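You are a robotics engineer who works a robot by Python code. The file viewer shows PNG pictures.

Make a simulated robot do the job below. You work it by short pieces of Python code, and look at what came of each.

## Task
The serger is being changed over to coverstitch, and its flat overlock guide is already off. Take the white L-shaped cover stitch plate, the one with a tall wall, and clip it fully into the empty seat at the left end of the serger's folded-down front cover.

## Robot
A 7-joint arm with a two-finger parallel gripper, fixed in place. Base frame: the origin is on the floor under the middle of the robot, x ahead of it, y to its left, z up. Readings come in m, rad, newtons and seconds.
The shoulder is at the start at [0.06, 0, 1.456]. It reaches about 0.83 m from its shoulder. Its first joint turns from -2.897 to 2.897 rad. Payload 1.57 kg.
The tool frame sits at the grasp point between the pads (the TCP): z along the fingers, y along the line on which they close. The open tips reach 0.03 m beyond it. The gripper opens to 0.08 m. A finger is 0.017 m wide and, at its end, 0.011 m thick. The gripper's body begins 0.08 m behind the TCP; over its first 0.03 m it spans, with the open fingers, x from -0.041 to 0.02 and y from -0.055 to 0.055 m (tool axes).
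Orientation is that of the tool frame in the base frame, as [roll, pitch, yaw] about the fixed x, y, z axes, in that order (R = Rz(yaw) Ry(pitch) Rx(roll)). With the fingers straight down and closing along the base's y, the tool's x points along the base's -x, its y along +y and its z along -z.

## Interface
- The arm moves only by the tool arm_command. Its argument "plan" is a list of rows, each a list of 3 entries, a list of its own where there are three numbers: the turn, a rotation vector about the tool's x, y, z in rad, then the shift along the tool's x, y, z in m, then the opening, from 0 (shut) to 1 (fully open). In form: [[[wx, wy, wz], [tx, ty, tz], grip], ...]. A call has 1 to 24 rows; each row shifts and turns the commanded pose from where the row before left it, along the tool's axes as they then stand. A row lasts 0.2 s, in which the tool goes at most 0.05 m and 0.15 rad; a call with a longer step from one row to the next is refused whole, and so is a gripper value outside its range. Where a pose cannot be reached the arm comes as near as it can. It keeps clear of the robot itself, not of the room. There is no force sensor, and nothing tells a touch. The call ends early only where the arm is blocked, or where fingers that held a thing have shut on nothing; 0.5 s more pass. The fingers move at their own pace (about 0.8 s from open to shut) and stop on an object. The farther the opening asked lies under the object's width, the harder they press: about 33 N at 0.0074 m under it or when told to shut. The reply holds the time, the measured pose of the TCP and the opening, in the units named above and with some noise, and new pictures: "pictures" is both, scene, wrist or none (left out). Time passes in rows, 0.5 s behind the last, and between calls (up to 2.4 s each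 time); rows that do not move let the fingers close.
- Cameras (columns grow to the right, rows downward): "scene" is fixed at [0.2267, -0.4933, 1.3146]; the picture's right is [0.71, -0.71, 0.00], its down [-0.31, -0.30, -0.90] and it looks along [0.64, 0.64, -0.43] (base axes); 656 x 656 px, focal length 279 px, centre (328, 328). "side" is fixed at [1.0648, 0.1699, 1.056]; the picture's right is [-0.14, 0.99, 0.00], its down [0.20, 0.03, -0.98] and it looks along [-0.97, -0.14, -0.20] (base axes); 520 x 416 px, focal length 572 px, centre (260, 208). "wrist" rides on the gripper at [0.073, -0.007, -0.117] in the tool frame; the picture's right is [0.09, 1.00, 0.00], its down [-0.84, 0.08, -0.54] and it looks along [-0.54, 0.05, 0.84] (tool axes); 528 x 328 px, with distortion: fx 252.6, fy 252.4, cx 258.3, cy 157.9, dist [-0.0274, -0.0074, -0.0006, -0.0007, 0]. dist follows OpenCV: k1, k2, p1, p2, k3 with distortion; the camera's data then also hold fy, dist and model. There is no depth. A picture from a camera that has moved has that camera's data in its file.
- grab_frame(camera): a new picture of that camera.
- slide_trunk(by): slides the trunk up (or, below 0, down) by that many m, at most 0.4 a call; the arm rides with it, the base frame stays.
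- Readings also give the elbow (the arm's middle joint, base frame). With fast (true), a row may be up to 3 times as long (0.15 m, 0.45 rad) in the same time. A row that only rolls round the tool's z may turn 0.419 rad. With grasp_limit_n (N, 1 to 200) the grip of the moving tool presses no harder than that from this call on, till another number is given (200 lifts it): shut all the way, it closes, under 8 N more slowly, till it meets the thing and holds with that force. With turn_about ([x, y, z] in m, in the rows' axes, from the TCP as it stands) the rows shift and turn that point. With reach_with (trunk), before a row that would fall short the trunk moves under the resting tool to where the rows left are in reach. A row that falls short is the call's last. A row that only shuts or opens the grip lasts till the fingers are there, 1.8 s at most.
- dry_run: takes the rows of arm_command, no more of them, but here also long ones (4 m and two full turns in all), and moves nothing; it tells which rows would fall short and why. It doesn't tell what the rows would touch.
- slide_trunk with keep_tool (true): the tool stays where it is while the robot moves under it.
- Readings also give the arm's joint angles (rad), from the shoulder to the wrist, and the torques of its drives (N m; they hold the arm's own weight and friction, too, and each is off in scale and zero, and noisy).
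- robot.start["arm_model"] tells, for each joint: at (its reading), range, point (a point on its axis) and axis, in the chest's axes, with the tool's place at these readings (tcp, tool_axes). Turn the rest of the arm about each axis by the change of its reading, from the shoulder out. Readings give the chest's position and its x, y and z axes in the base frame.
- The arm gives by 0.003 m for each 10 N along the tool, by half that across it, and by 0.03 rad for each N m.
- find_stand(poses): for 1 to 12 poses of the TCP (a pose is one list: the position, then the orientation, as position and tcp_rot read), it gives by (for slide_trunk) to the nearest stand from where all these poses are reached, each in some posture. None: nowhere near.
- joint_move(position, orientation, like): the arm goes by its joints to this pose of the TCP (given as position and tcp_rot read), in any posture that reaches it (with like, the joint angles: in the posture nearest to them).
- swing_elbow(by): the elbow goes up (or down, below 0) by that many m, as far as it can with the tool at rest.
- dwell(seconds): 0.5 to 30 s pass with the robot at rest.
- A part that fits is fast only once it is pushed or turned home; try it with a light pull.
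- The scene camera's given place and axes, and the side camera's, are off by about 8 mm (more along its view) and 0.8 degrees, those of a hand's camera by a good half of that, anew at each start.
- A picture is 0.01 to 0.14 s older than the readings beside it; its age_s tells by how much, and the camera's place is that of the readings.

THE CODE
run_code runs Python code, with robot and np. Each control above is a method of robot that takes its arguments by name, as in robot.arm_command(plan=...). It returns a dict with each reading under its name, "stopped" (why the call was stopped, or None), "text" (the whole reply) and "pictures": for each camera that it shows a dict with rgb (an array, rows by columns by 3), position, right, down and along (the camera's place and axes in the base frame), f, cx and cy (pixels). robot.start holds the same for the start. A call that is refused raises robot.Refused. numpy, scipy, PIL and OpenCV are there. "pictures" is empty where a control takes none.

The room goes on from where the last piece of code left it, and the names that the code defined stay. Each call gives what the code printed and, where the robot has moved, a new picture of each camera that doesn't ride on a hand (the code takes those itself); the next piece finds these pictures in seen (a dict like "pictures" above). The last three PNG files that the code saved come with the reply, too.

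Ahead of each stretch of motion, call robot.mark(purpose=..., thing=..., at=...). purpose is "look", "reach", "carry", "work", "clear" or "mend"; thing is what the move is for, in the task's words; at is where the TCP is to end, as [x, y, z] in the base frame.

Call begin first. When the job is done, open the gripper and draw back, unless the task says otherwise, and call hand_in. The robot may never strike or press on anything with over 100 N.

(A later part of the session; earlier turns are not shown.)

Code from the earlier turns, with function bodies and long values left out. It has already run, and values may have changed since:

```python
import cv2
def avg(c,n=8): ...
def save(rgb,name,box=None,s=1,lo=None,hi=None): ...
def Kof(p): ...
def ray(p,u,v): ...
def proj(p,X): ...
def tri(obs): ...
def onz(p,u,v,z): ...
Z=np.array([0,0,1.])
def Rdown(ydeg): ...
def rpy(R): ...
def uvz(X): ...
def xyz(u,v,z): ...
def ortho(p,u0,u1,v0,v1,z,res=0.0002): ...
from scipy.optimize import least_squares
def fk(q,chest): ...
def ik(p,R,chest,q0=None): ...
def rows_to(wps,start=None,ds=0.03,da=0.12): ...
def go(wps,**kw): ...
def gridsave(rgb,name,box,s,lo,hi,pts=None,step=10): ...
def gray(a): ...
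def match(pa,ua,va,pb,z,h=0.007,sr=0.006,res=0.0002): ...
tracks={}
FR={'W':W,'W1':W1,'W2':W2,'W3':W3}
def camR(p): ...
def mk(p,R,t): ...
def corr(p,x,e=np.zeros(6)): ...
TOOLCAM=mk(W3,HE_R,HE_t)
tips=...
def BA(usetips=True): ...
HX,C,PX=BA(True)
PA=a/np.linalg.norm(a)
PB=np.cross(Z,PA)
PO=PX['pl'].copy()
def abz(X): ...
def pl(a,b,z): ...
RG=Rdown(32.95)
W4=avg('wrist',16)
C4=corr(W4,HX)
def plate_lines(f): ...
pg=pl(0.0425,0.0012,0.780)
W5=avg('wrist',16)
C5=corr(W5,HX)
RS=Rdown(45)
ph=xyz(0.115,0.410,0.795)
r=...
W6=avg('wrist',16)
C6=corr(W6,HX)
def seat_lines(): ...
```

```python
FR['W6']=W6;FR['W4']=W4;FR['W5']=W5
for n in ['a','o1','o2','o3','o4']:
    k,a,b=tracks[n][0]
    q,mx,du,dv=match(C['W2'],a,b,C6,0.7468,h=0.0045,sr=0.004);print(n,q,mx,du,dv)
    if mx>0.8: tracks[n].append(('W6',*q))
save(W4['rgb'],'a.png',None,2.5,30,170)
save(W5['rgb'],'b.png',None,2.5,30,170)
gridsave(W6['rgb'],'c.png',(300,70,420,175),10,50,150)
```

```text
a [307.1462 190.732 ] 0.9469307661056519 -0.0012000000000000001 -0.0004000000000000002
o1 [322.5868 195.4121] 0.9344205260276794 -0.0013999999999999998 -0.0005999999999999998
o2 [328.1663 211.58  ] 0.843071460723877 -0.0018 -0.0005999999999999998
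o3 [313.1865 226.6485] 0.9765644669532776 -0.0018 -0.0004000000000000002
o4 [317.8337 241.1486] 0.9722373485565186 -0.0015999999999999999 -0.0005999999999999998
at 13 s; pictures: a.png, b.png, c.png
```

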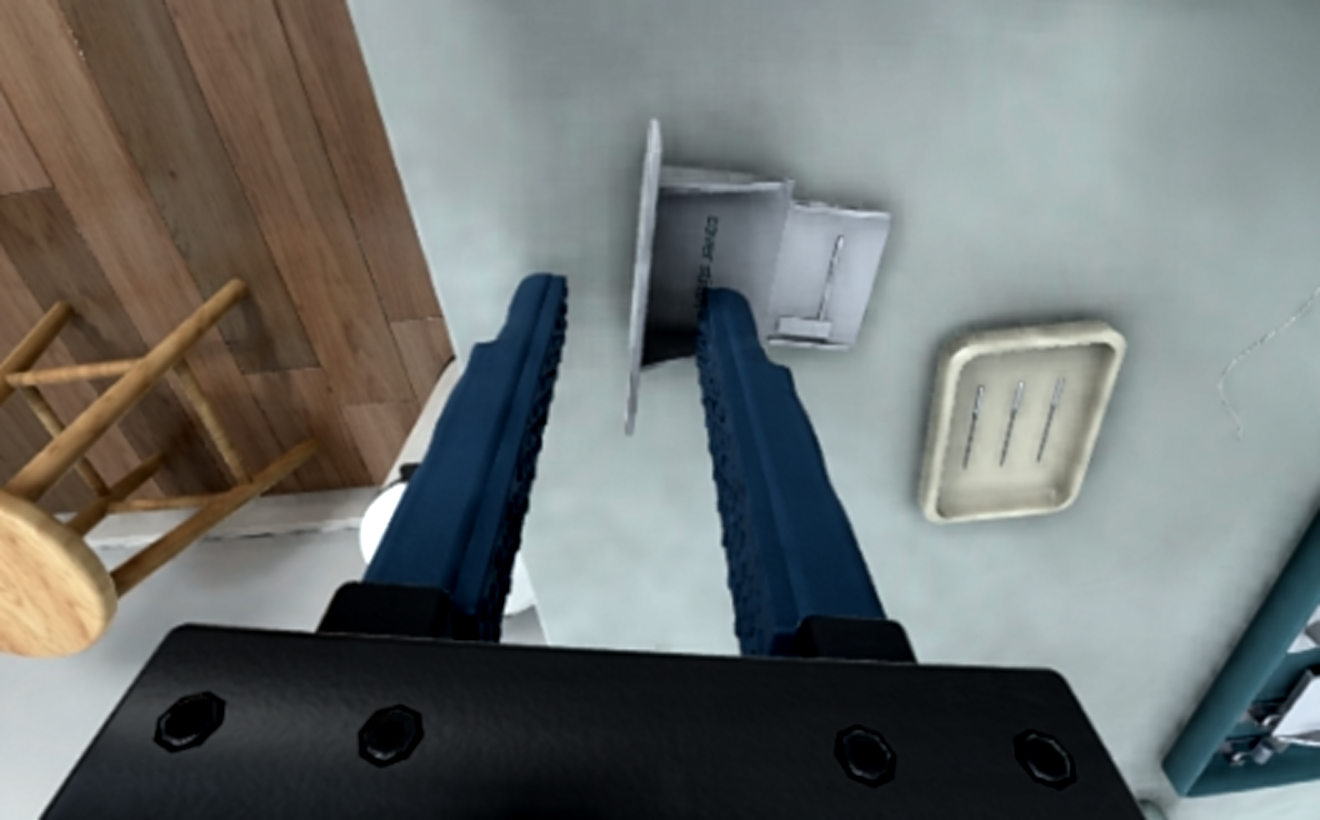

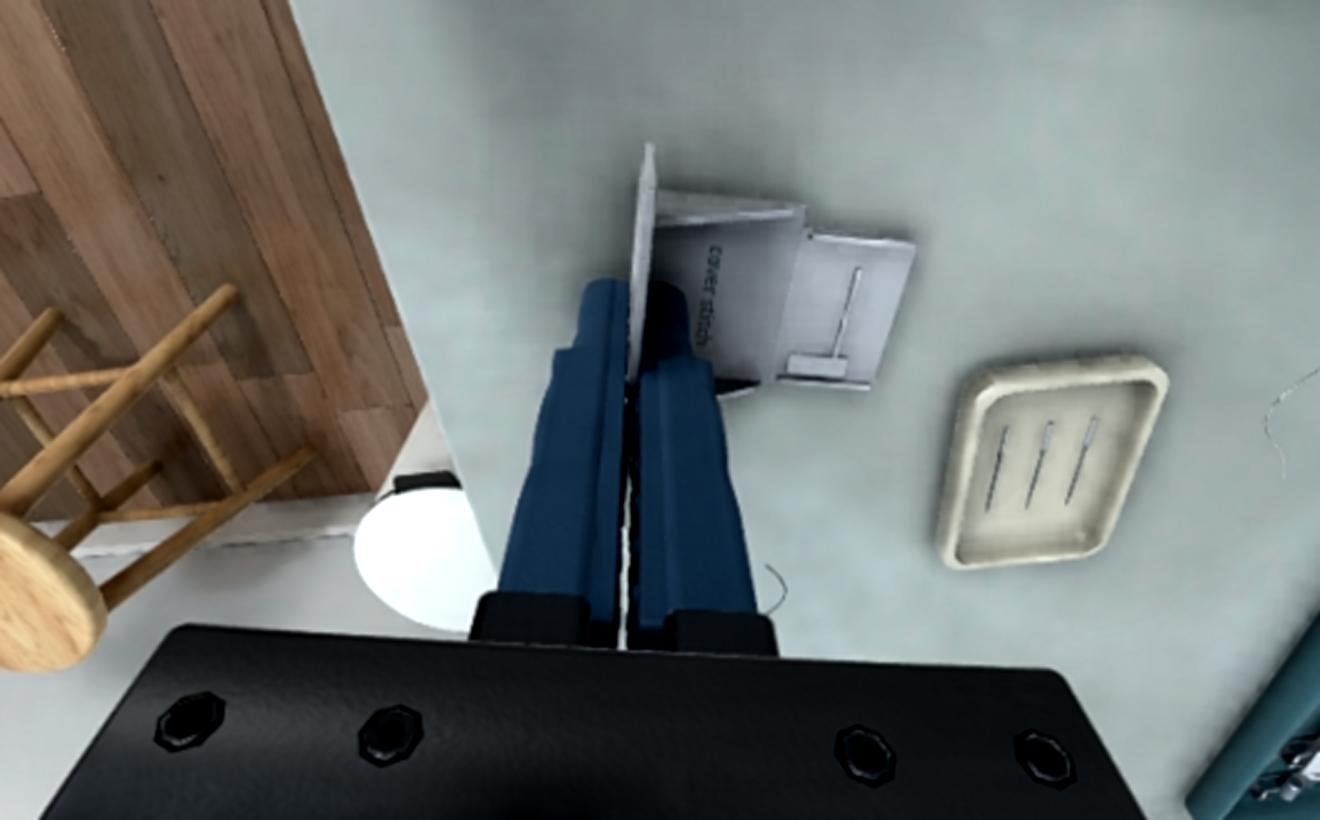

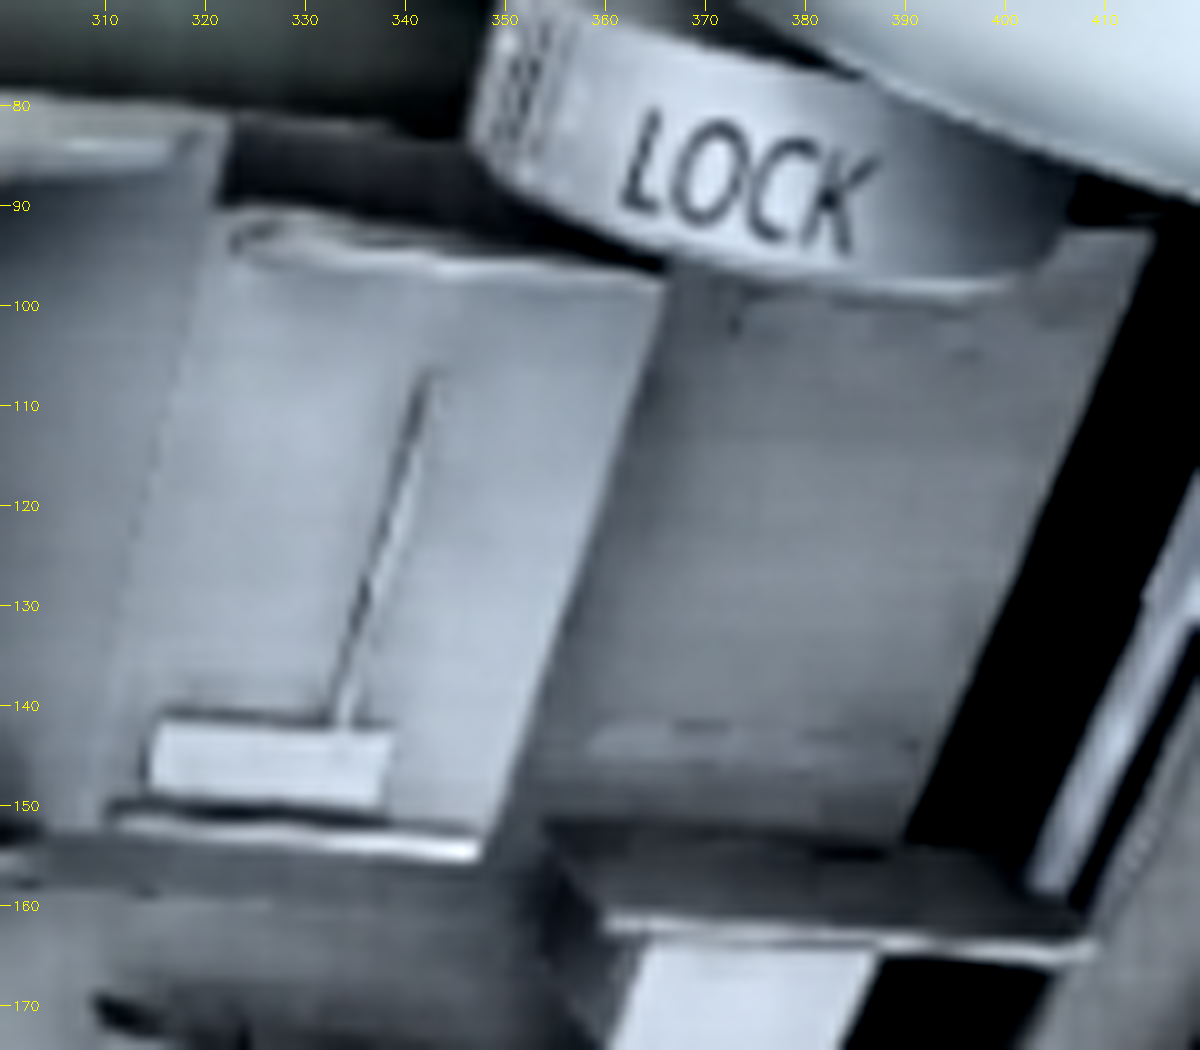

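```python
CC={k:corr(FR[k],HX) for k in FR}
def inimg(p,X,m=8):
    q=proj(p,X)[0];return m<q[0]<528-m and m<q[1]<250 and (X-p['position'])@p['along']>0
def addtrack(n,k0,a,b,z,others,h,sr,res,th=0.8):
    t=[(k0,a,b)];X=onz(CC[k0],a,b,z);s=''
    for k in others:
        if not inimg(CC[k],X): continue
        q,mx,du,dv=match(CC[k0],a,b,CC[k],z,h,sr,res)
        if mx>th and max(abs(du),abs(dv))<sr*0.9: t.append((k,*q));s+=' %s %.2f (%.1f %.1f)'%(k,mx,du*1e3,dv*1e3)
    if len(t)>1: tracks[n]=t;print(n,s)
addtrack('th1','W3',284,226,0.739,['W','W1','W5'],0.012,0.005,0.0002,0.6)
addtrack('th2','W4',492,146,0.739,['W3','W5'],0.012,0.005,0.0002,0.6)
addtrack('nd1','W4',407,158,0.741,['W','W5'],0.012,0.005,0.0002,0.7)
addtrack('nd2','W4',401,184,0.741,['W','W5'],0.012,0.005,0.0002,0.7)
addtrack('leg1','W4',95,115,0.01,['W2','W3','W5','W6'],0.035,0.02,0.0007)
addtrack('leg2','W4',122,178,0.01,['W2','W3','W5','W6'],0.04,0.025,0.0007)
addtrack('leg3','W4',24,125,0.01,['W2','W3','W5','W6'],0.035,0.02,0.0007)
addtrack('fl1','W4',20,75,0.0,['W2','W3','W5','W6'],0.035,0.02,0.0007)
addtrack('fl2','W4',99,149,0.0,['W2','W3','W5','W6'],0.035,0.02,0.0007)
tracks['pr']=tracks['pr'][:3]+[('W4',251,173.7)]
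tracks['tr']=tracks['tr'][:3]+[('W4',340,139.5)]
tracks['tab0']=[('W3',285,161.3),('W4',311.5,126.8)]
tracks['tab1']=[('W3',301,163),('W4',332.3,128.3)]
tracks['baseL']=[('W3',289.3,123.3),('W4',317.3,71.8)]
tracks['tl']=[('W',293.6,153.7),('W1',310.5,224),('W4',355.7,85)]
tracks['ledge']=[('W',290,123.3),('W1',308.3,191.8),('W3',248,111),('W4',261.3,47)]
tracks['botR']=[('W',255.8,134.5),('W1',255.2,201)]
tracks['rwf']=[('W',411,75.2),('W2',310.5,118.5),('W6',353.7,151.2),('W1',497.8,123)]
tracks['rib1']=[('W2',322.5,69),('W6',373.3,101.3)]
tracks['rib2']=[('W2',313.5,110),('W6',358.3,143.3)]
def BA(usetips=True,sp=0.0005,sr=0.0015):
    names=list(tracks);fn=list(FR)
    X0=np.array([tri([(CC[k],a,b) for k,a,b in tracks[n]])[0] for n in names])
    for i,n in enumerate(names):
        if n[:2] in('le','fl') and n!='ledge': k,a,b=tracks[n][0];X0[i]=onz(CC[k],a,b,0.005)
    ob={k:[(i,a,b) for i,n in enumerate(names) for kk,a,b in tracks[n] if kk==k] for k in fn}
    ob={k:(np.array([o[0] for o in v]),np.array([o[1:] for o in v])) for k,v in ob.items()}
    fl=[i for i,n in enumerate(names) if n[:2] in('le','fl') and n!='ledge']
    def f(x):
        e=x[6:6+6*len(fn)].reshape(-1,6);X=x[6+6*len(fn):].reshape(-1,3)
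        res=[x[:3]/0.003,x[3:6]/0.005,e[:,:3].ravel()/sp,e[:,3:].ravel()/sr,(X[fl,2]-0.005)/0.01]
        for i,k in enumerate(fn):
            res.append(((proj(corr(FR[k],x,e[i]),X[ob[k][0]])-ob[k][1])/0.3).ravel())
        if usetips:
            T=corr(TOOLCAM,x)
            for a,b in tips: res.append((proj(T,np.array(a))[0]-b)/0.7)
        return np.concatenate(res)
    s=least_squares(f,np.r_[np.zeros(6+6*len(fn)),X0.ravel()],loss='soft_l1',x_scale=0.001)
    x=s.x;print('he',x[:6],'rms',np.sqrt(np.mean(s.fun**2)))
    e=x[6:6+6*len(fn)].reshape(-1,6);print(fn);print(e)
    X=dict(zip(names,x[6+6*len(fn):].reshape(-1,3)))
    for n in names: print(n,uvz(X[n]),abz(X[n]) if abs(abz(X[n])[0]-0.03)<0.05 else '')
    return x[:6],{k:corr(FR[k],x,e[i]) for i,k in enumerate(fn)},X
HX2,C2,PX2=BA()
```

```text
th1  W 0.75 (-0.8 1.2) W1 0.85 (0.4 0.8)
nd1  W 0.79 (-3.6 0.6) W5 0.92 (2.0 0.4)
nd2  W 0.76 (-1.6 0.6) W5 0.95 (2.0 0.2)
leg1  W2 0.92 (8.0 -2.4) W3 0.99 (2.4 0.4) W5 1.00 (-0.4 -0.3) W6 0.91 (4.5 2.5)
leg2  W5 0.81 (5.8 -0.2) W6 0.84 (11.4 2.6)
leg3  W2 0.87 (10.1 -4.5) W3 0.97 (2.4 1.1) W5 0.98 (0.3 -0.3) W6 0.87 (4.5 4.6)
fl1  W2 0.99 (3.1 -4.5) W3 0.99 (1.7 1.1) W5 1.00 (0.3 -0.3) W6 0.98 (-0.4 1.1)
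fl2  W2 0.97 (3.8 -4.5) W3 0.98 (1.0 0.4) W5 0.98 (0.3 -0.3) W6 0.97 (0.3 1.8)
he [ 0.0038  0.0031  0.0072  0.0029  0.0012 -0.0004] rms 0.6183903910277725
['W', 'W1', 'W2', 'W3', 'W6', 'W4', 'W5']
[[ 0.     -0.0002 -0.0001 -0.0016 -0.0003  0.0007]
 [ 0.0002 -0.0003  0.0001  0.0001 -0.0002 -0.0001]
 [-0.0001 -0.0001 -0.0009  0.0024  0.0004 -0.0003]
 [ 0.      0.0008  0.0001  0.0001  0.0006 -0.0002]
 [ 0.0001  0.0004  0.0005 -0.0006  0.0004 -0.001 ]
 [-0.0004 -0.0006  0.0001  0.     -0.0011  0.0001]
 [ 0.      0.0001 -0.0001  0.0001 -0.0002  0.0005]]
f [0.1795 0.4228 0.7458] 
c [0.1794 0.4453 0.7458] 
a [0.1791 0.4603 0.7458] 
o1 [0.1832 0.4745 0.7457] 
o2 [0.2015 0.4838 0.7457] 
o3 [0.2216 0.4745 0.7458] 
o4 [0.2412 0.4835 0.7459] 
o5 [0.2595 0.4748 0.7458] 
t [0.2202 0.4343 0.7459] 
t2 [0.2106 0.4029 0.7459] 
no [0.0884 0.4455 0.7451] 
ni [0.1345 0.4455 0.7445] 
pl [0.3372 0.4275 0.7933] [0.0002 0.0004 0.7933]
pr [0.4022 0.4139 0.793 ] [0.0666 0.0006 0.793 ]
tr [0.4134 0.4818 0.743 ] [0.0633 0.0694 0.743 ]
ctl [0.1477 0.3736 0.7733] 
ctr [0.2881 0.3729 0.7731] 
th1 [0.4985 0.4576 0.7392] 
nd1 [0.429  0.5315 0.7539] [0.0682 0.1213 0.7539]
nd2 [0.4603 0.5357 0.7479] 
leg1 [ 0.615  -0.2359  0.0211] 
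leg2 [ 0.9162 -0.2465  0.0278] 
leg3 [ 0.6199 -0.5461  0.0222] 
fl1 [ 0.4377 -0.4718 -0.0065] 
fl2 [ 0.7737 -0.3082 -0.0034] 
tab0 [0.3995 0.4593 0.7432] [0.0544 0.0445 0.7432]
tab1 [0.4029 0.4754 0.7425] [0.0544 0.061  0.7425]
baseL [0.36   0.4642 0.7385] [0.0148 0.041  0.7385]
tl [0.3714 0.4908 0.7413] [0.0203 0.0694 0.7413]
ledge [0.3369 0.4276 0.7586] [-0.0002  0.0004  0.7586]
botR [0.4031 0.4145 0.7381] [0.0673 0.0014 0.7381]
rwf [0.1382 0.4884 0.7453] 
rib1 [0.0977 0.4891 0.7469] 
rib2 [0.1307 0.4893 0.7458]
at 13 s; pictures: none, as the robot has not moved
```

```python
dz=C2['W6']['position'][2]-C2['W5']['position'][2];print(dz)
for n,(a,b),zs in [('R rail tip',(347,154.6),(0.7415,0.743)),('R rail root',(311,151.6),(0.7415,0.743)),('R rail inner foot',(340,151.3),(0.7395,0.741)),('L rail tip',(365.5,98),(0.7415,0.743)),('L rail mid',(345,96),(0.7415,0.743)),('L rail root',(325,94.3),(0.7415,0.743)),('L edge low',(328,90.3),(0.738,0.740)),('base L end',(322.3,81),(0.738,0.740)),('base L start',(264,75),(0.738,0.740)),('gusR end',(304,152.3),(0.7395,0.741)),('tip',(357,125),(0.7395,0.741))]:
    print(n,[uvz(onz(C2['W6'],a,b,z+dz))*1000 for z in zs])
for n,(a,b) in {'cover L':(326,80.7),'cover L2':(338,81.8),'rwf':(353.7,151.2),'rwb':(389.5,153.8),'rib1':(373.3,101.3),'rib2':(358.3,143.3),'rib2e':(390,145.7),'edge1':(409,105),'edge2':(392,148),'lw top':(414.7,92.7),'lw in':(406,98)}.items():
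    print(n,[uvz(onz(C2['W6'],a,b,z))*1000 for z in (0.7457,0.750)])
print(uvz(C2['W6']['position']))
save(ortho(C2['W6'],0.07,0.17,0.40,0.53,0.7457,0.000125),'a.png',None,1,50,150)
save(ortho(C2['W6'],0.07,0.17,0.40,0.53,0.7405+dz,0.000125),'b.png',None,1,50,150)
```

```text
0.014101756566362256
R rail tip [array([135.5126, 479.0801, 755.6018]), array([134.6415, 478.377 , 757.1018])]
R rail root [array([135.4563, 452.7883, 755.6018]), array([134.5858, 452.3426, 757.1018])]
R rail inner foot [array([134.4105, 474.1783, 753.6018]), array([133.5613, 473.5317, 755.1018])]
L rail tip [array([ 93.3951, 479.0468, 755.6018]), array([ 92.9363, 478.3441, 757.1018])]
L rail mid [array([ 93.4107, 465.7693, 755.6018]), array([ 92.9518, 465.1965, 757.1018])]
L rail root [array([ 93.5647, 453.0205, 755.6018]), array([ 93.1043, 452.5725, 757.1018])]
L edge low [array([ 91.9095, 455.36  , 752.1018]), array([ 91.3305, 454.7462, 754.1018])]
base L end [array([ 86.5025, 450.4534, 752.1018]), array([ 85.9924, 449.9022, 754.1018])]
base L start [array([ 86.3117, 414.1664, 752.1018]), array([ 85.8041, 414.0783, 754.1018])]
gusR end [array([137.67  , 448.4732, 753.6018]), array([136.7893, 448.075 , 755.1018])]
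tip [array([112.966 , 480.1904, 753.6018]), array([112.324 , 479.4856, 755.1018])]
cover L [array([ 87.7121, 454.5527, 745.7   ]), array([ 86.6266, 453.3062, 750.    ])]
cover L2 [array([ 87.6439, 462.4583, 745.7   ]), array([ 86.5601, 461.0033, 750.    ])]
rwf [array([137.8205, 487.9568, 745.7   ]), array([135.4141, 485.8297, 750.    ])]
rwb [array([137.4973, 516.2032, 745.7   ]), array([135.0994, 513.3315, 750.    ])]
rib1 [array([ 98.1378, 489.7072, 745.7   ]), array([ 96.7774, 487.5339, 750.    ])]
rib2 [array([130.804 , 489.3638, 745.7   ]), array([128.5826, 487.1996, 750.    ])]
rib2e [array([130.5401, 513.9202, 745.7   ]), array([128.3257, 511.1087, 750.    ])]
edge1 [array([ 98.204, 515.214, 745.7  ]), array([ 96.8419, 512.3683, 750.    ])]
edge2 [array([132.3324, 516.1956, 745.7   ]), array([130.0706, 513.3241, 750.    ])]
lw top [array([ 89.5035, 515.5796, 745.7   ]), array([ 88.3708, 512.7243, 750.    ])]
lw in [array([ 93.6407, 511.1453, 745.7   ]), array([ 92.3989, 508.4069, 750.    ])]
[0.0465 0.4073 0.9088]
at 13 s; pictures: a.png, b.png
```

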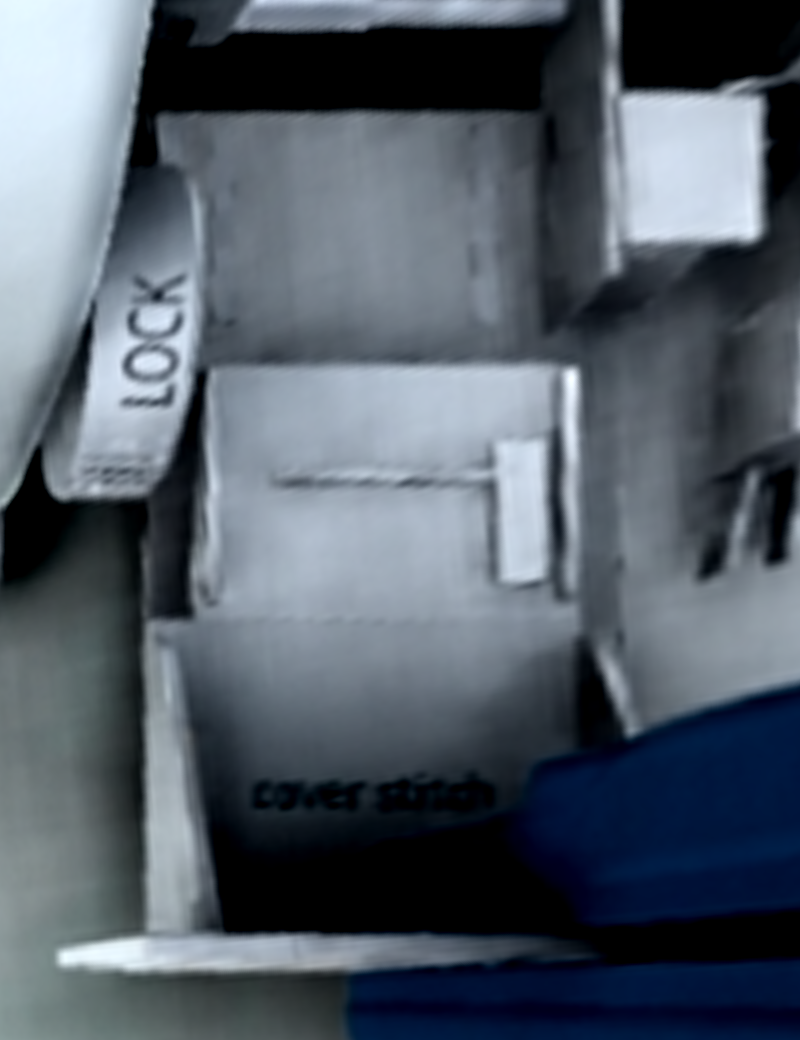

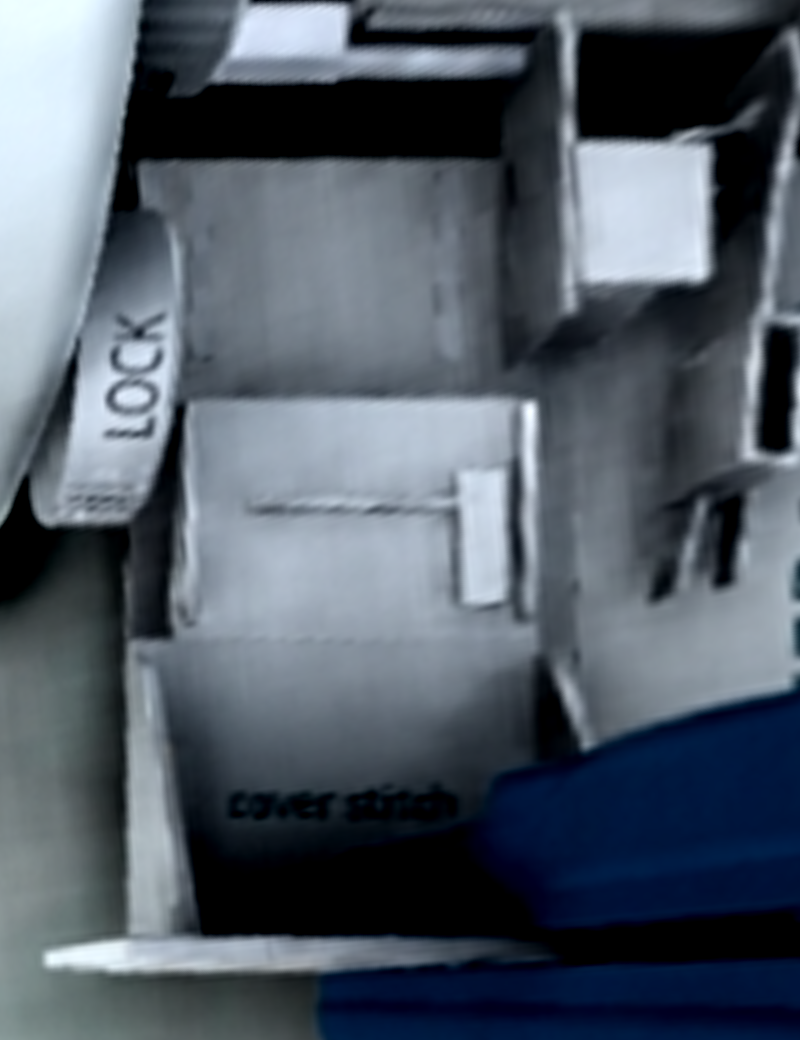

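```python
HX=HX2
def locate(Wn,ref=None,verbose=True):
    # refine the camera pose against the cover label + seat marks
    Cn=corr(Wn,HX);ob=[]
    for n in ['a','o1','o2','o3','o4','o5','rwf']:
        a,b=proj(C2['W6'],PX2[n])[0]
        q,mx,du,dv=match(C2['W6'],a,b,Cn,0.7457,h=0.0045,sr=0.004,res=0.0001)
        if verbose: print(n,round(mx,2),round(du*1e3,1),round(dv*1e3,1),end=' | ')
        if mx>0.85: ob.append((PX2[n],q))
    def f(e): 
        c=corr(Wn,HX,e);return np.r_[e[:3]/0.0005,e[3:]/0.0015,np.concatenate([(proj(c,X)[0]-q)/0.3 for X,q in ob]) if ob else []]
    e=least_squares(f,np.zeros(6),x_scale=0.001,loss='soft_l1').x;print('\ne',e)
    return corr(Wn,HX,e)
def slip(Wn,ref):
    out=[]
    for (a,b,h) in [(284,110,9),(281,128,7),(326,146,9),(340,114,8),(259,62,6)]:
        T=cv2.resize(gray(ref['rgb'])[b-h:b+h,a-h:a+h],None,fx=8,fy=8,interpolation=cv2.INTER_CUBIC)
        I=cv2.resize(gray(Wn['rgb'])[b-h-8:b+h+8,a-h-8:a+h+8],None,fx=8,fy=8,interpolation=cv2.INTER_CUBIC)
        _,mx,_,l=cv2.minMaxLoc(cv2.matchTemplate(I,T,cv2.TM_CCOEFF_NORMED));out.append((l[0]/8-8,l[1]/8-8,round(mx,2)))
    print('slip px',out)
p1=xyz(0.1153,0.415,0.7895);p2=xyz(0.1153,0.425,0.7893)
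robot.mark(purpose="carry",thing="cover stitch plate",at=p2.tolist())
r=go([(p1,RS,0.0,0.003),(p2,RS,0.0,0.003)])
W7=avg('wrist',16);r7=r;C7=locate(W7);slip(W7,W6)
print(uvz(C7['position']-C2['W6']['position'])*1000)
gridsave(W7['rgb'],'a.png',(240,40,420,200),6,40,170)
save(ortho(C7,0.07,0.17,0.40,0.53,0.7457,0.000125),'b.png',None,1,50,150)
```

```text
clock: 14.7
position: [0.3821, 0.2192, 0.7901]
tcp_rot: [-3.139, 0.0, 2.357]
gripper_width: 0.0012
joint angles: [-0.211, 0.222, -0.463, 1.562, 0.099, -1.759, 1.466]
joint torques: [0.09, 8.26, 0.27, 5.14, 0.09, 0.13, -0.02]
elbow: [0.1471, 0.0306, 0.9866]
joints allow a turn about the tool's z of: [1.571, -5.236]
trunk travel left (down, up): [-0.651, 0.339]
chest position: [0.0005, 0.0001, 1.2747]
chest axes: [[1.0, 0.0, 0.0], [0.0, 1.0, 0.0], [0.0, 0.0, 1.0]]
rows 7 uvz [0.1152 0.4252 0.7901] err uvz mm [-0.1112  0.1874  0.8   ] rot err uvz [-0.0026 -0.      0.0008]
a 0.35 1.8 0.4 | o1 0.96 1.7 1.2 | o2 0.97 1.8 1.1 | o3 0.51 1.3 0.4 | o4 0.21 -1.1 -4.0 | o5 0.36 -4.0 -0.5 | rwf 0.47 -0.5 4.0 | 
e [-0.0009  0.     -0.0006  0.0003  0.0016 -0.0001]
slip px [(0.0, 0.125, 0.99), (0.0, 0.0, 0.99), (0.0, 0.0, 0.98), (0.125, 0.0, 0.92), (0.125, 0.125, 0.99)]
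[ 0.9554 15.156  -4.3807]
at 15 s; pictures: scene, side, a.png, b.png
```

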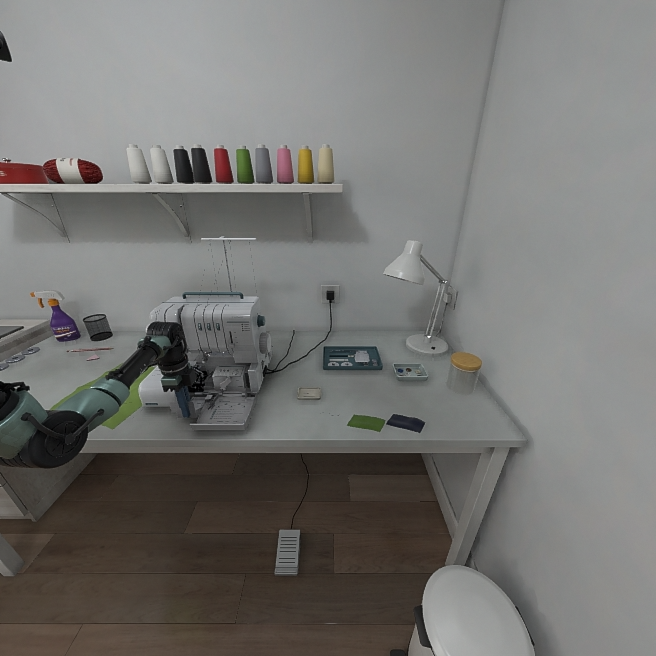

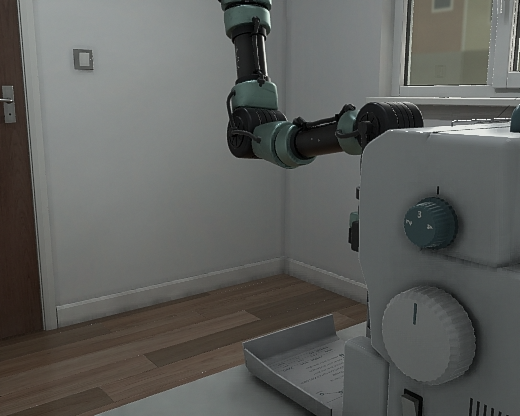

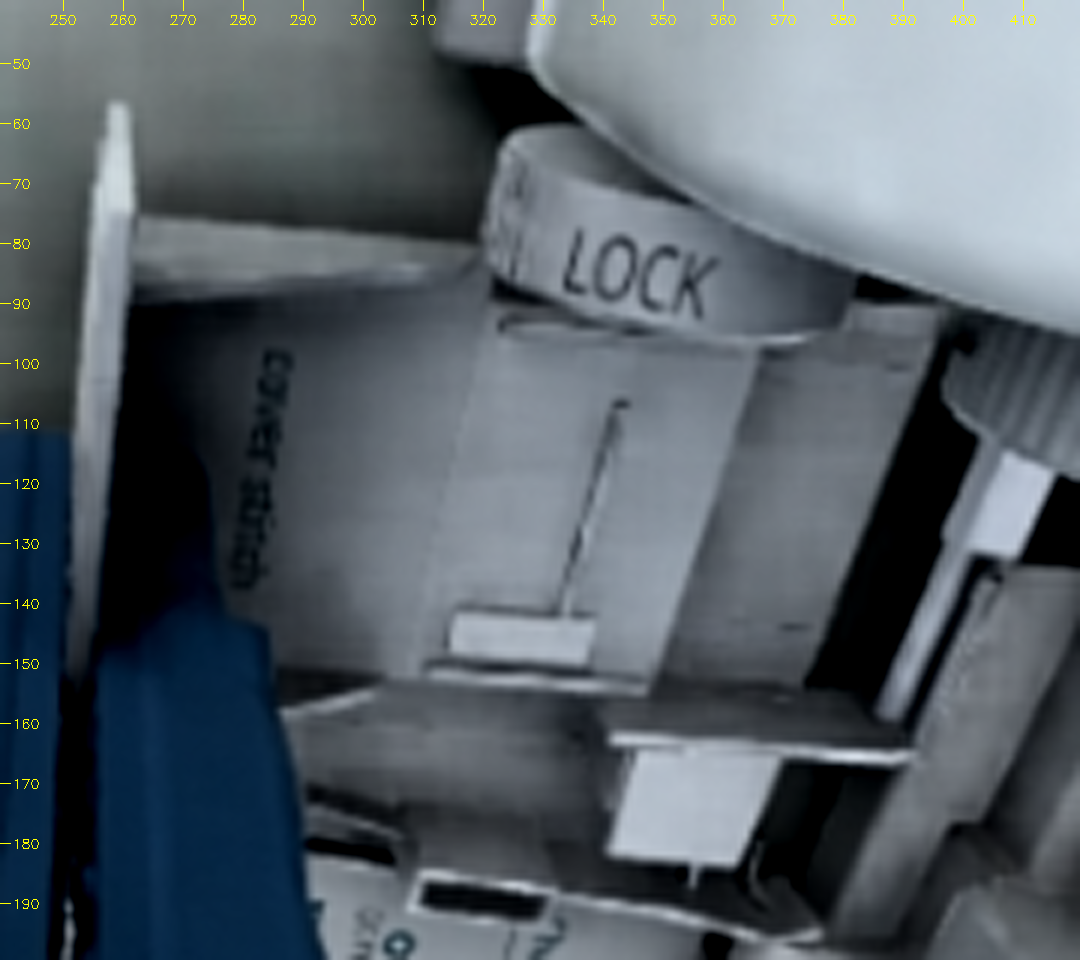

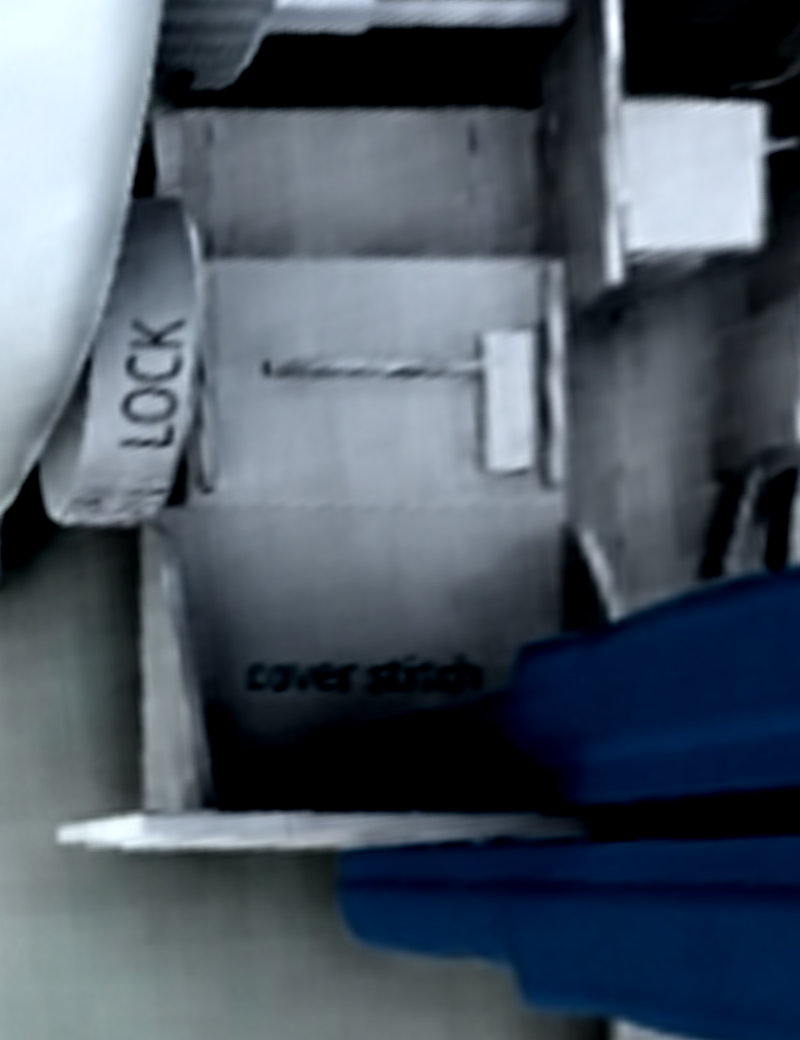

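```python
p3=xyz(0.1150,0.431,0.7884);p4=xyz(0.1150,0.444,0.7882)
robot.mark(purpose="work",thing="cover stitch plate",at=p4.tolist())
r=go([(p3,RS,0.0,0.003),(p4,RS,0.0,0.0026)])
W8=avg('wrist',16);r8=r;C8=corr(W8,HX);slip(W8,W6)
print(uvz(C8['position']-C2['W6']['position'])*1000)
gridsave(W8['rgb'],'a.png',(220,40,400,200),6,40,170)
save(ortho(C8,0.07,0.17,0.40,0.53,0.7457,0.000125),'b.png',None,1,50,150)
```

```text
clock: 16.7
position: [0.3951, 0.2333, 0.7882]
tcp_rot: [-3.14, 0.002, 2.358]
gripper_width: 0.0012
joint angles: [-0.243, 0.288, -0.463, 1.473, 0.129, -1.733, 1.494]
joint torques: [0.22, 9.21, 0.6, 5.17, -0.02, 0.17, 0.03]
elbow: [0.1654, 0.0401, 0.9953]
joints allow a turn about the tool's z of: [1.571, -5.236]
trunk travel left (down, up): [-0.651, 0.339]
chest position: [0.0005, 0.0001, 1.2747]
chest axes: [[1.0, 0.0, 0.0], [0.0, 1.0, 0.0], [0.0, 0.0, 1.0]]
rows 9 uvz [0.1144 0.4443 0.7882] err uvz mm [-0.589   0.3502  0.    ] rot err uvz [-0.0016 -0.002   0.0018]
slip px [(0.0, 0.0, 0.99), (0.125, 0.0, 0.98), (0.125, -0.125, 0.88), (0.125, -0.375, 0.83), (-0.125, 0.0, 0.98)]
[ 0.3362 34.1327 -6.6735]
at 17 s; pictures: scene, side, a.png, b.png
```

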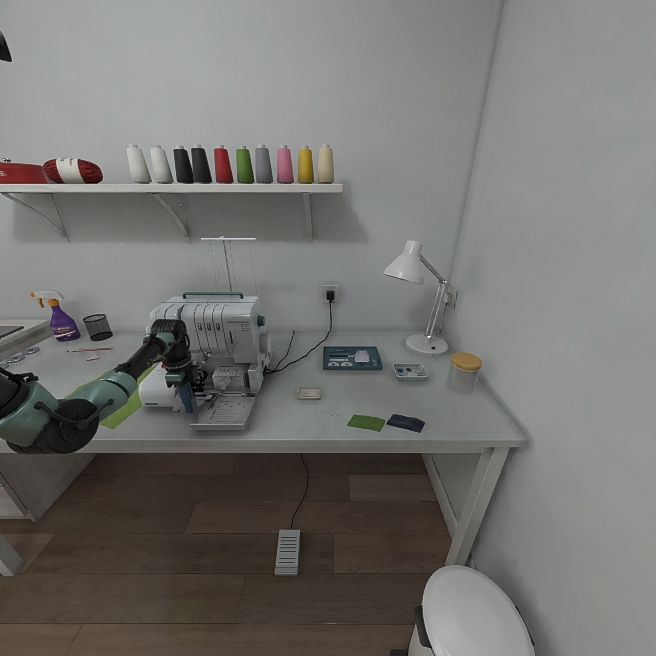

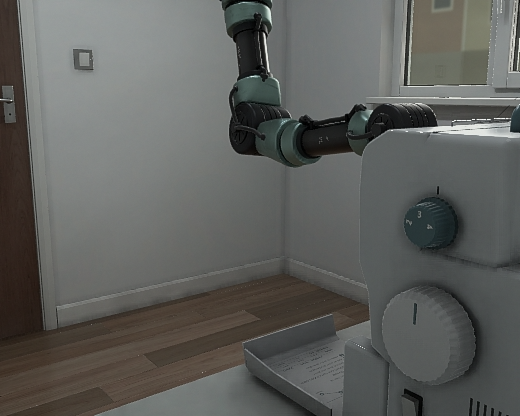

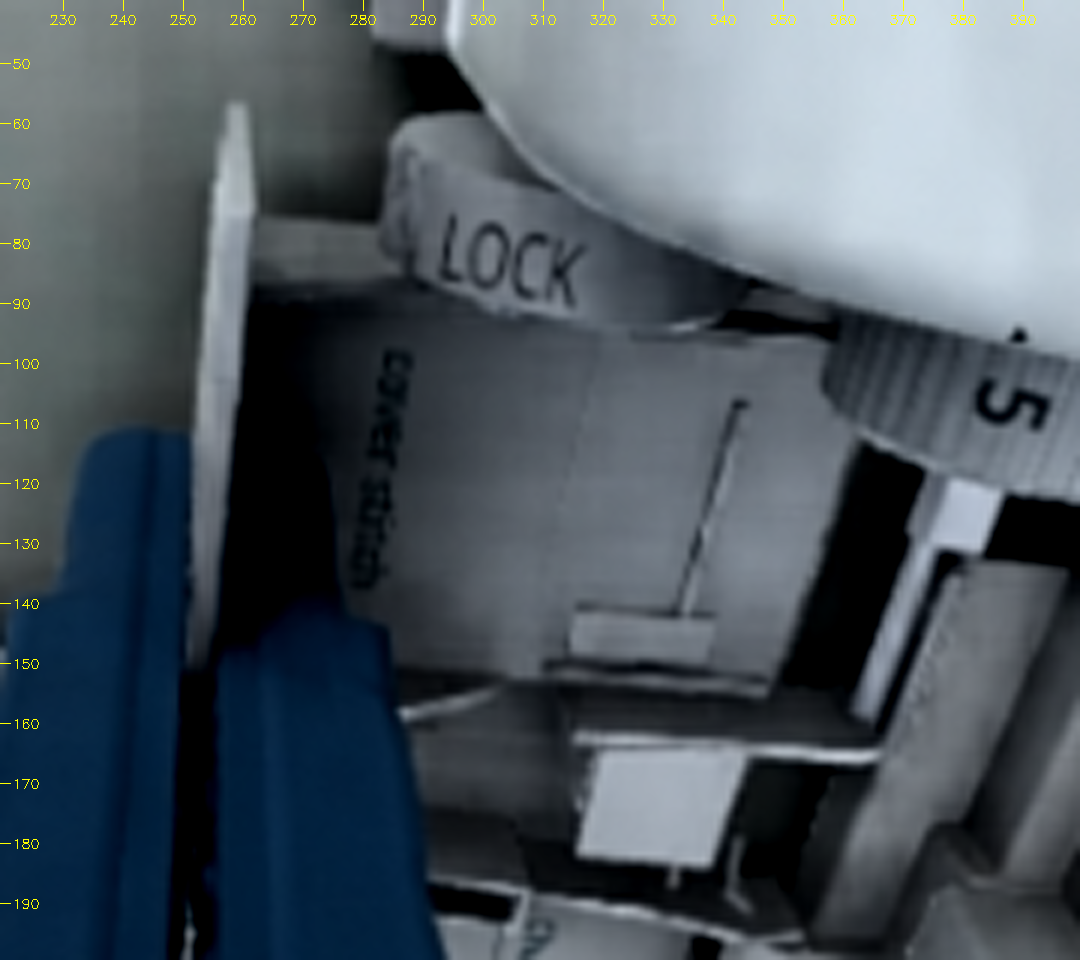

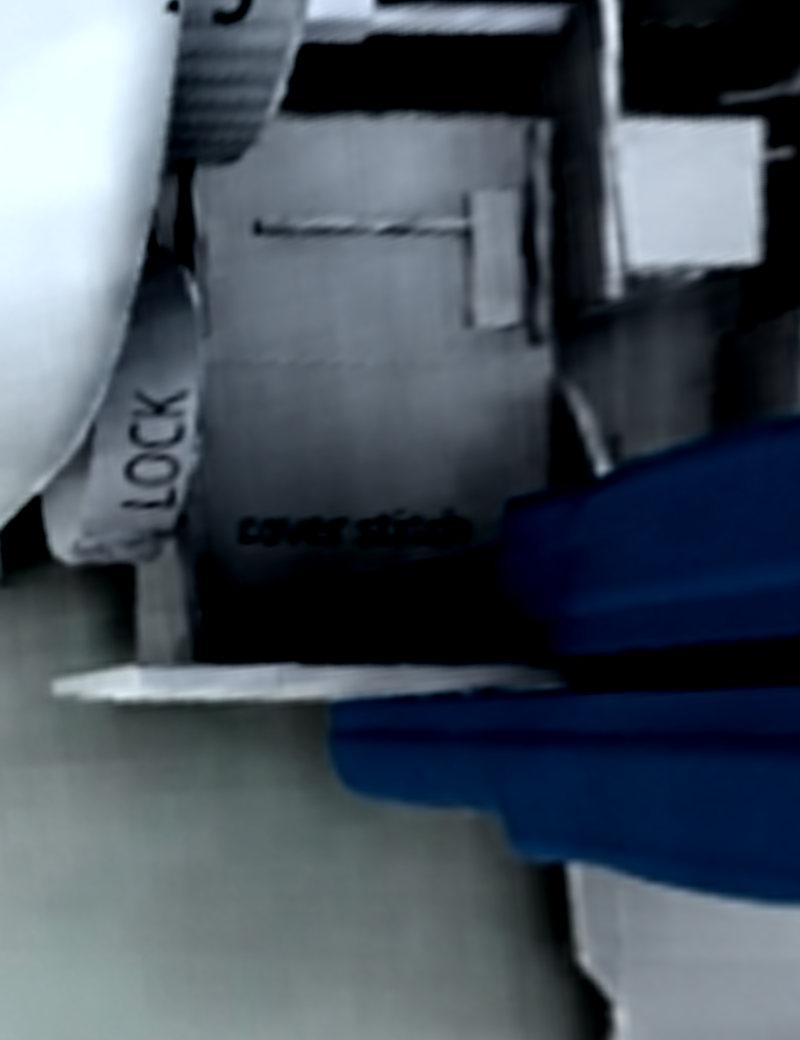

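```python
def track(Wn,ref,pts=((330,173,16),(306,84,12),(377,127,9),(352,165,9)),s=16):
    out=[]
    for (a,b,h) in pts:
        T=cv2.resize(gray(ref['rgb'])[b-h:b+h,a-h:a+h],None,fx=8,fy=8,interpolation=cv2.INTER_CUBIC)
        I=cv2.resize(gray(Wn['rgb'])[b-h-s:b+h+s,a-h-s:a+h+s],None,fx=8,fy=8,interpolation=cv2.INTER_CUBIC)
        _,mx,_,l=cv2.minMaxLoc(cv2.matchTemplate(I,T,cv2.TM_CCOEFF_NORMED));out.append((l[0]/8-s,l[1]/8-s,round(mx,2)))
    print('machine px',out)
def force(r,r0):
    q=np.array(r['joint angles']);ch=np.array(r['chest position']);p,R,_=fk(q,ch);c=p+R@np.array([0,0.04,0.04]);J=[]
    for i in range(7):
        d=q.copy();d[i]+=1e-5;p2,R2,_=fk(d,ch);J.append((p2+R2@np.array([0,0.04,0.04])-c)/1e-5)
    F=np.linalg.lstsq(np.array(J),np.array(r['joint torques'])-r0['joint torques'],rcond=None)[0];print('F uvz',uvz(F).round(1))
p5=xyz(0.1151,0.4495,0.7881)
robot.mark(purpose="work",thing="cover stitch plate",at=p5.tolist())
r=go([(p5,RS,0.0,0.0014)])
W9=avg('wrist',16);r9=r;C9=corr(W9,HX);slip(W9,W8);track(W9,W8);force(r9,r8)
print(uvz(C9['position']-C2['W6']['position'])*1000)
gridsave(W9['rgb'],'a.png',(220,40,400,200),6,30,150)
save(ortho(C9,0.07,0.17,0.40,0.53,0.7457,0.000125),'b.png',None,1,30,150)
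```

```text
clock: 17.7
position: [0.3972, 0.2369, 0.7891]
tcp_rot: [-3.139, 0.002, 2.358]
gripper_width: 0.0012
joint angles: [-0.253, 0.307, -0.464, 1.449, 0.136, -1.73, 1.503]
joint torques: [0.5, 11.81, 0.9, 6.03, -0.17, 1.05, -0.09]
elbow: [0.169, 0.0432, 0.9972]
joints allow a turn about the tool's z of: [1.571, -5.236]
trunk travel left (down, up): [-0.651, 0.339]
chest position: [0.0002, -0.0001, 1.2747]
chest axes: [[1.0, 0.0, 0.0003], [0.0, 1.0, 0.0002], [-0.0003, -0.0002, 1.0]]
rows 4 uvz [0.1133 0.4484 0.7891] err uvz mm [-1.7497 -1.1193  1.    ] rot err uvz [-0.0026 -0.002   0.0018]
slip px [(0.0, 0.0, 0.99), (0.0, 0.0, 0.99), (-0.125, 0.0, 0.99), (0.0, 0.0, 0.94), (-0.125, 0.0, 0.97)]
machine px [(-5.625, 0.375, 0.99), (-9.875, 0.25, 0.91), (-6.375, 0.875, 0.97), (-5.625, 0.375, 0.98)]
F uvz [1.2 3.8 0.7]
[ 0.5512 38.8516 -6.0882]
at 18 s; pictures: scene, side, a.png, b.png
```

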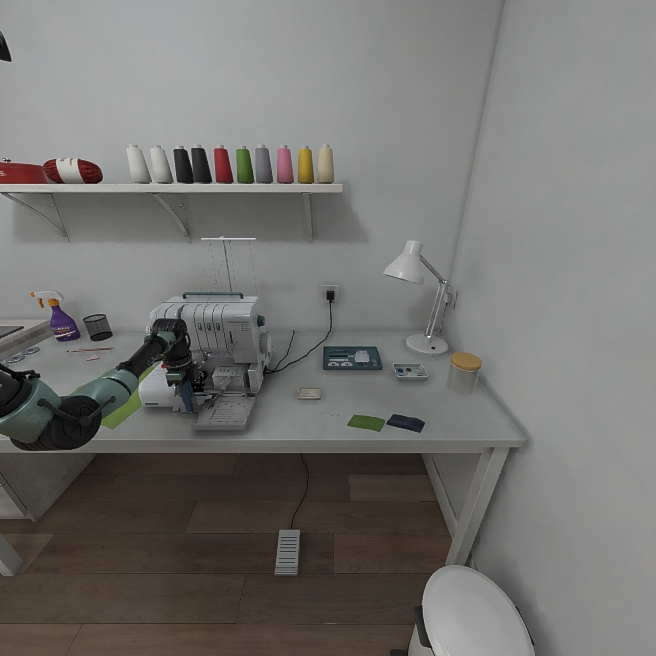

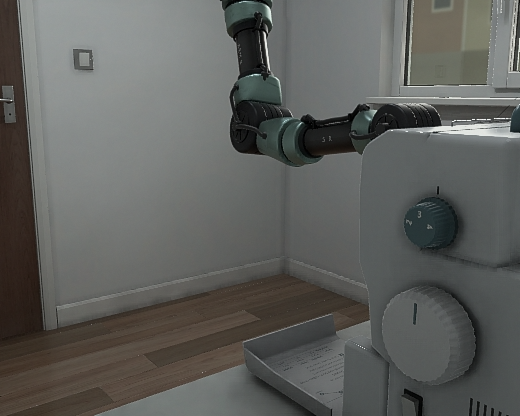

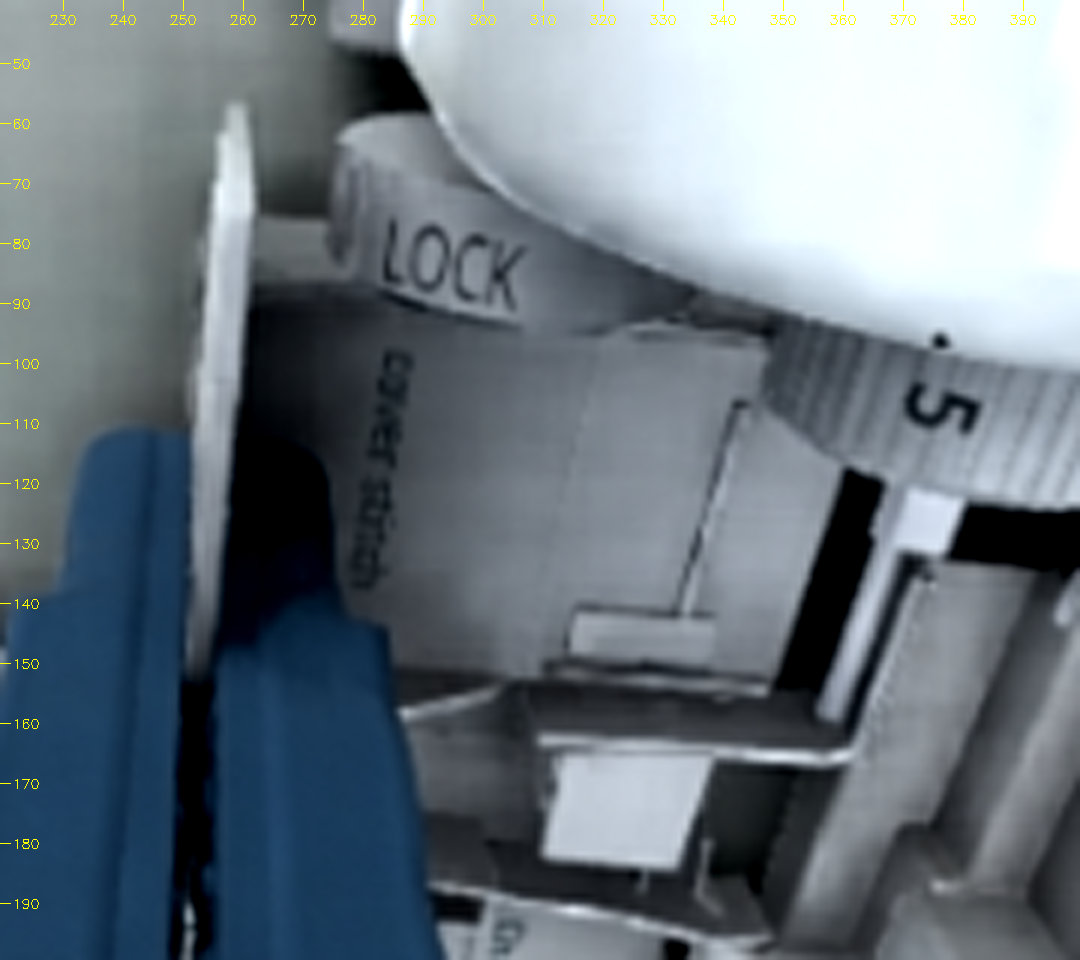

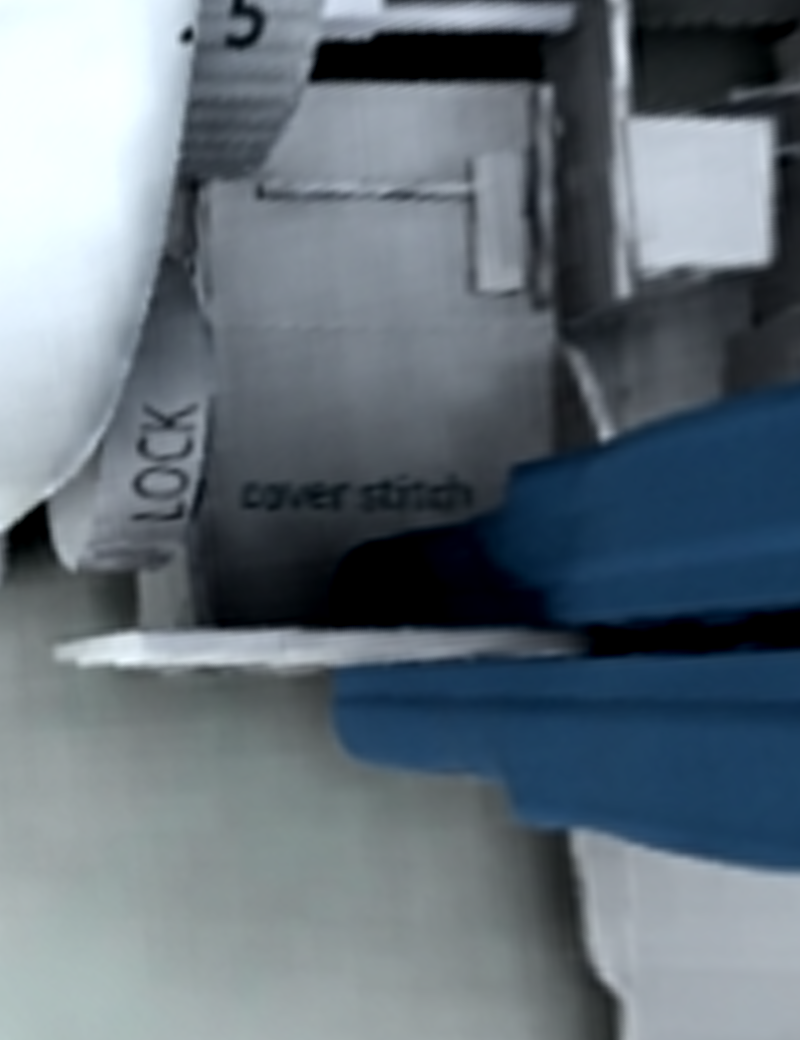

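```python
p6=xyz(0.1151,0.4540,0.7880)
robot.mark(purpose="work",thing="cover stitch plate",at=p6.tolist())
r=go([(p6,RS,0.0,0.0012)])
W10=avg('wrist',16);r10=r;C10=corr(W10,HX);slip(W10,W8);track(W10,W8,s=22);force(r10,r8)
print(uvz(C10['position']-C2['W6']['position'])*1000)
gridsave(W10['rgb'],'a.png',(220,40,400,200),6,30,150)
save(ortho(C10,0.07,0.17,0.40,0.53,0.7457,0.000125),'b.png',None,1,30,150)
```

```text
clock: 18.6
position: [0.3974, 0.2371, 0.7896]
tcp_rot: [-3.13, 0.003, 2.355]
gripper_width: 0.0012
joint angles: [-0.258, 0.318, -0.463, 1.436, 0.14, -1.735, 1.506]
joint torques: [-0.44, 14.35, 0.71, 6.91, 0.11, 3.35, 0.02]
elbow: [0.1697, 0.0416, 0.9966]
joints allow a turn about the tool's z of: [1.571, -5.236]
trunk travel left (down, up): [-0.651, 0.339]
chest position: [-0.0003, -0.0003, 1.2762]
chest axes: [[1.0, 0.0, 0.0011], [0.0, 1.0, 0.0008], [-0.0011, -0.0008, 1.0]]
rows 4 uvz [0.1133 0.4487 0.7896] err uvz mm [-1.7497 -5.3363  1.6   ] rot err uvz [-0.0116 -0.003  -0.0012]
slip px [(-0.125, 0.0, 0.99), (0.0, 0.0, 0.99), (-0.25, 0.0, 0.98), (0.0, 0.375, 0.94), (-0.25, -0.375, 0.97)]
machine px [(-5.625, 0.375, 0.99), (-10.875, 0.0, 0.92), (-6.375, 0.75, 0.97), (-5.625, 0.375, 0.98)]
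F uvz [ 0.8 13.3 -3.5]
[-0.3674 39.7429 -5.5153]
at 19 s; pictures: scene, side, a.png, b.png
```

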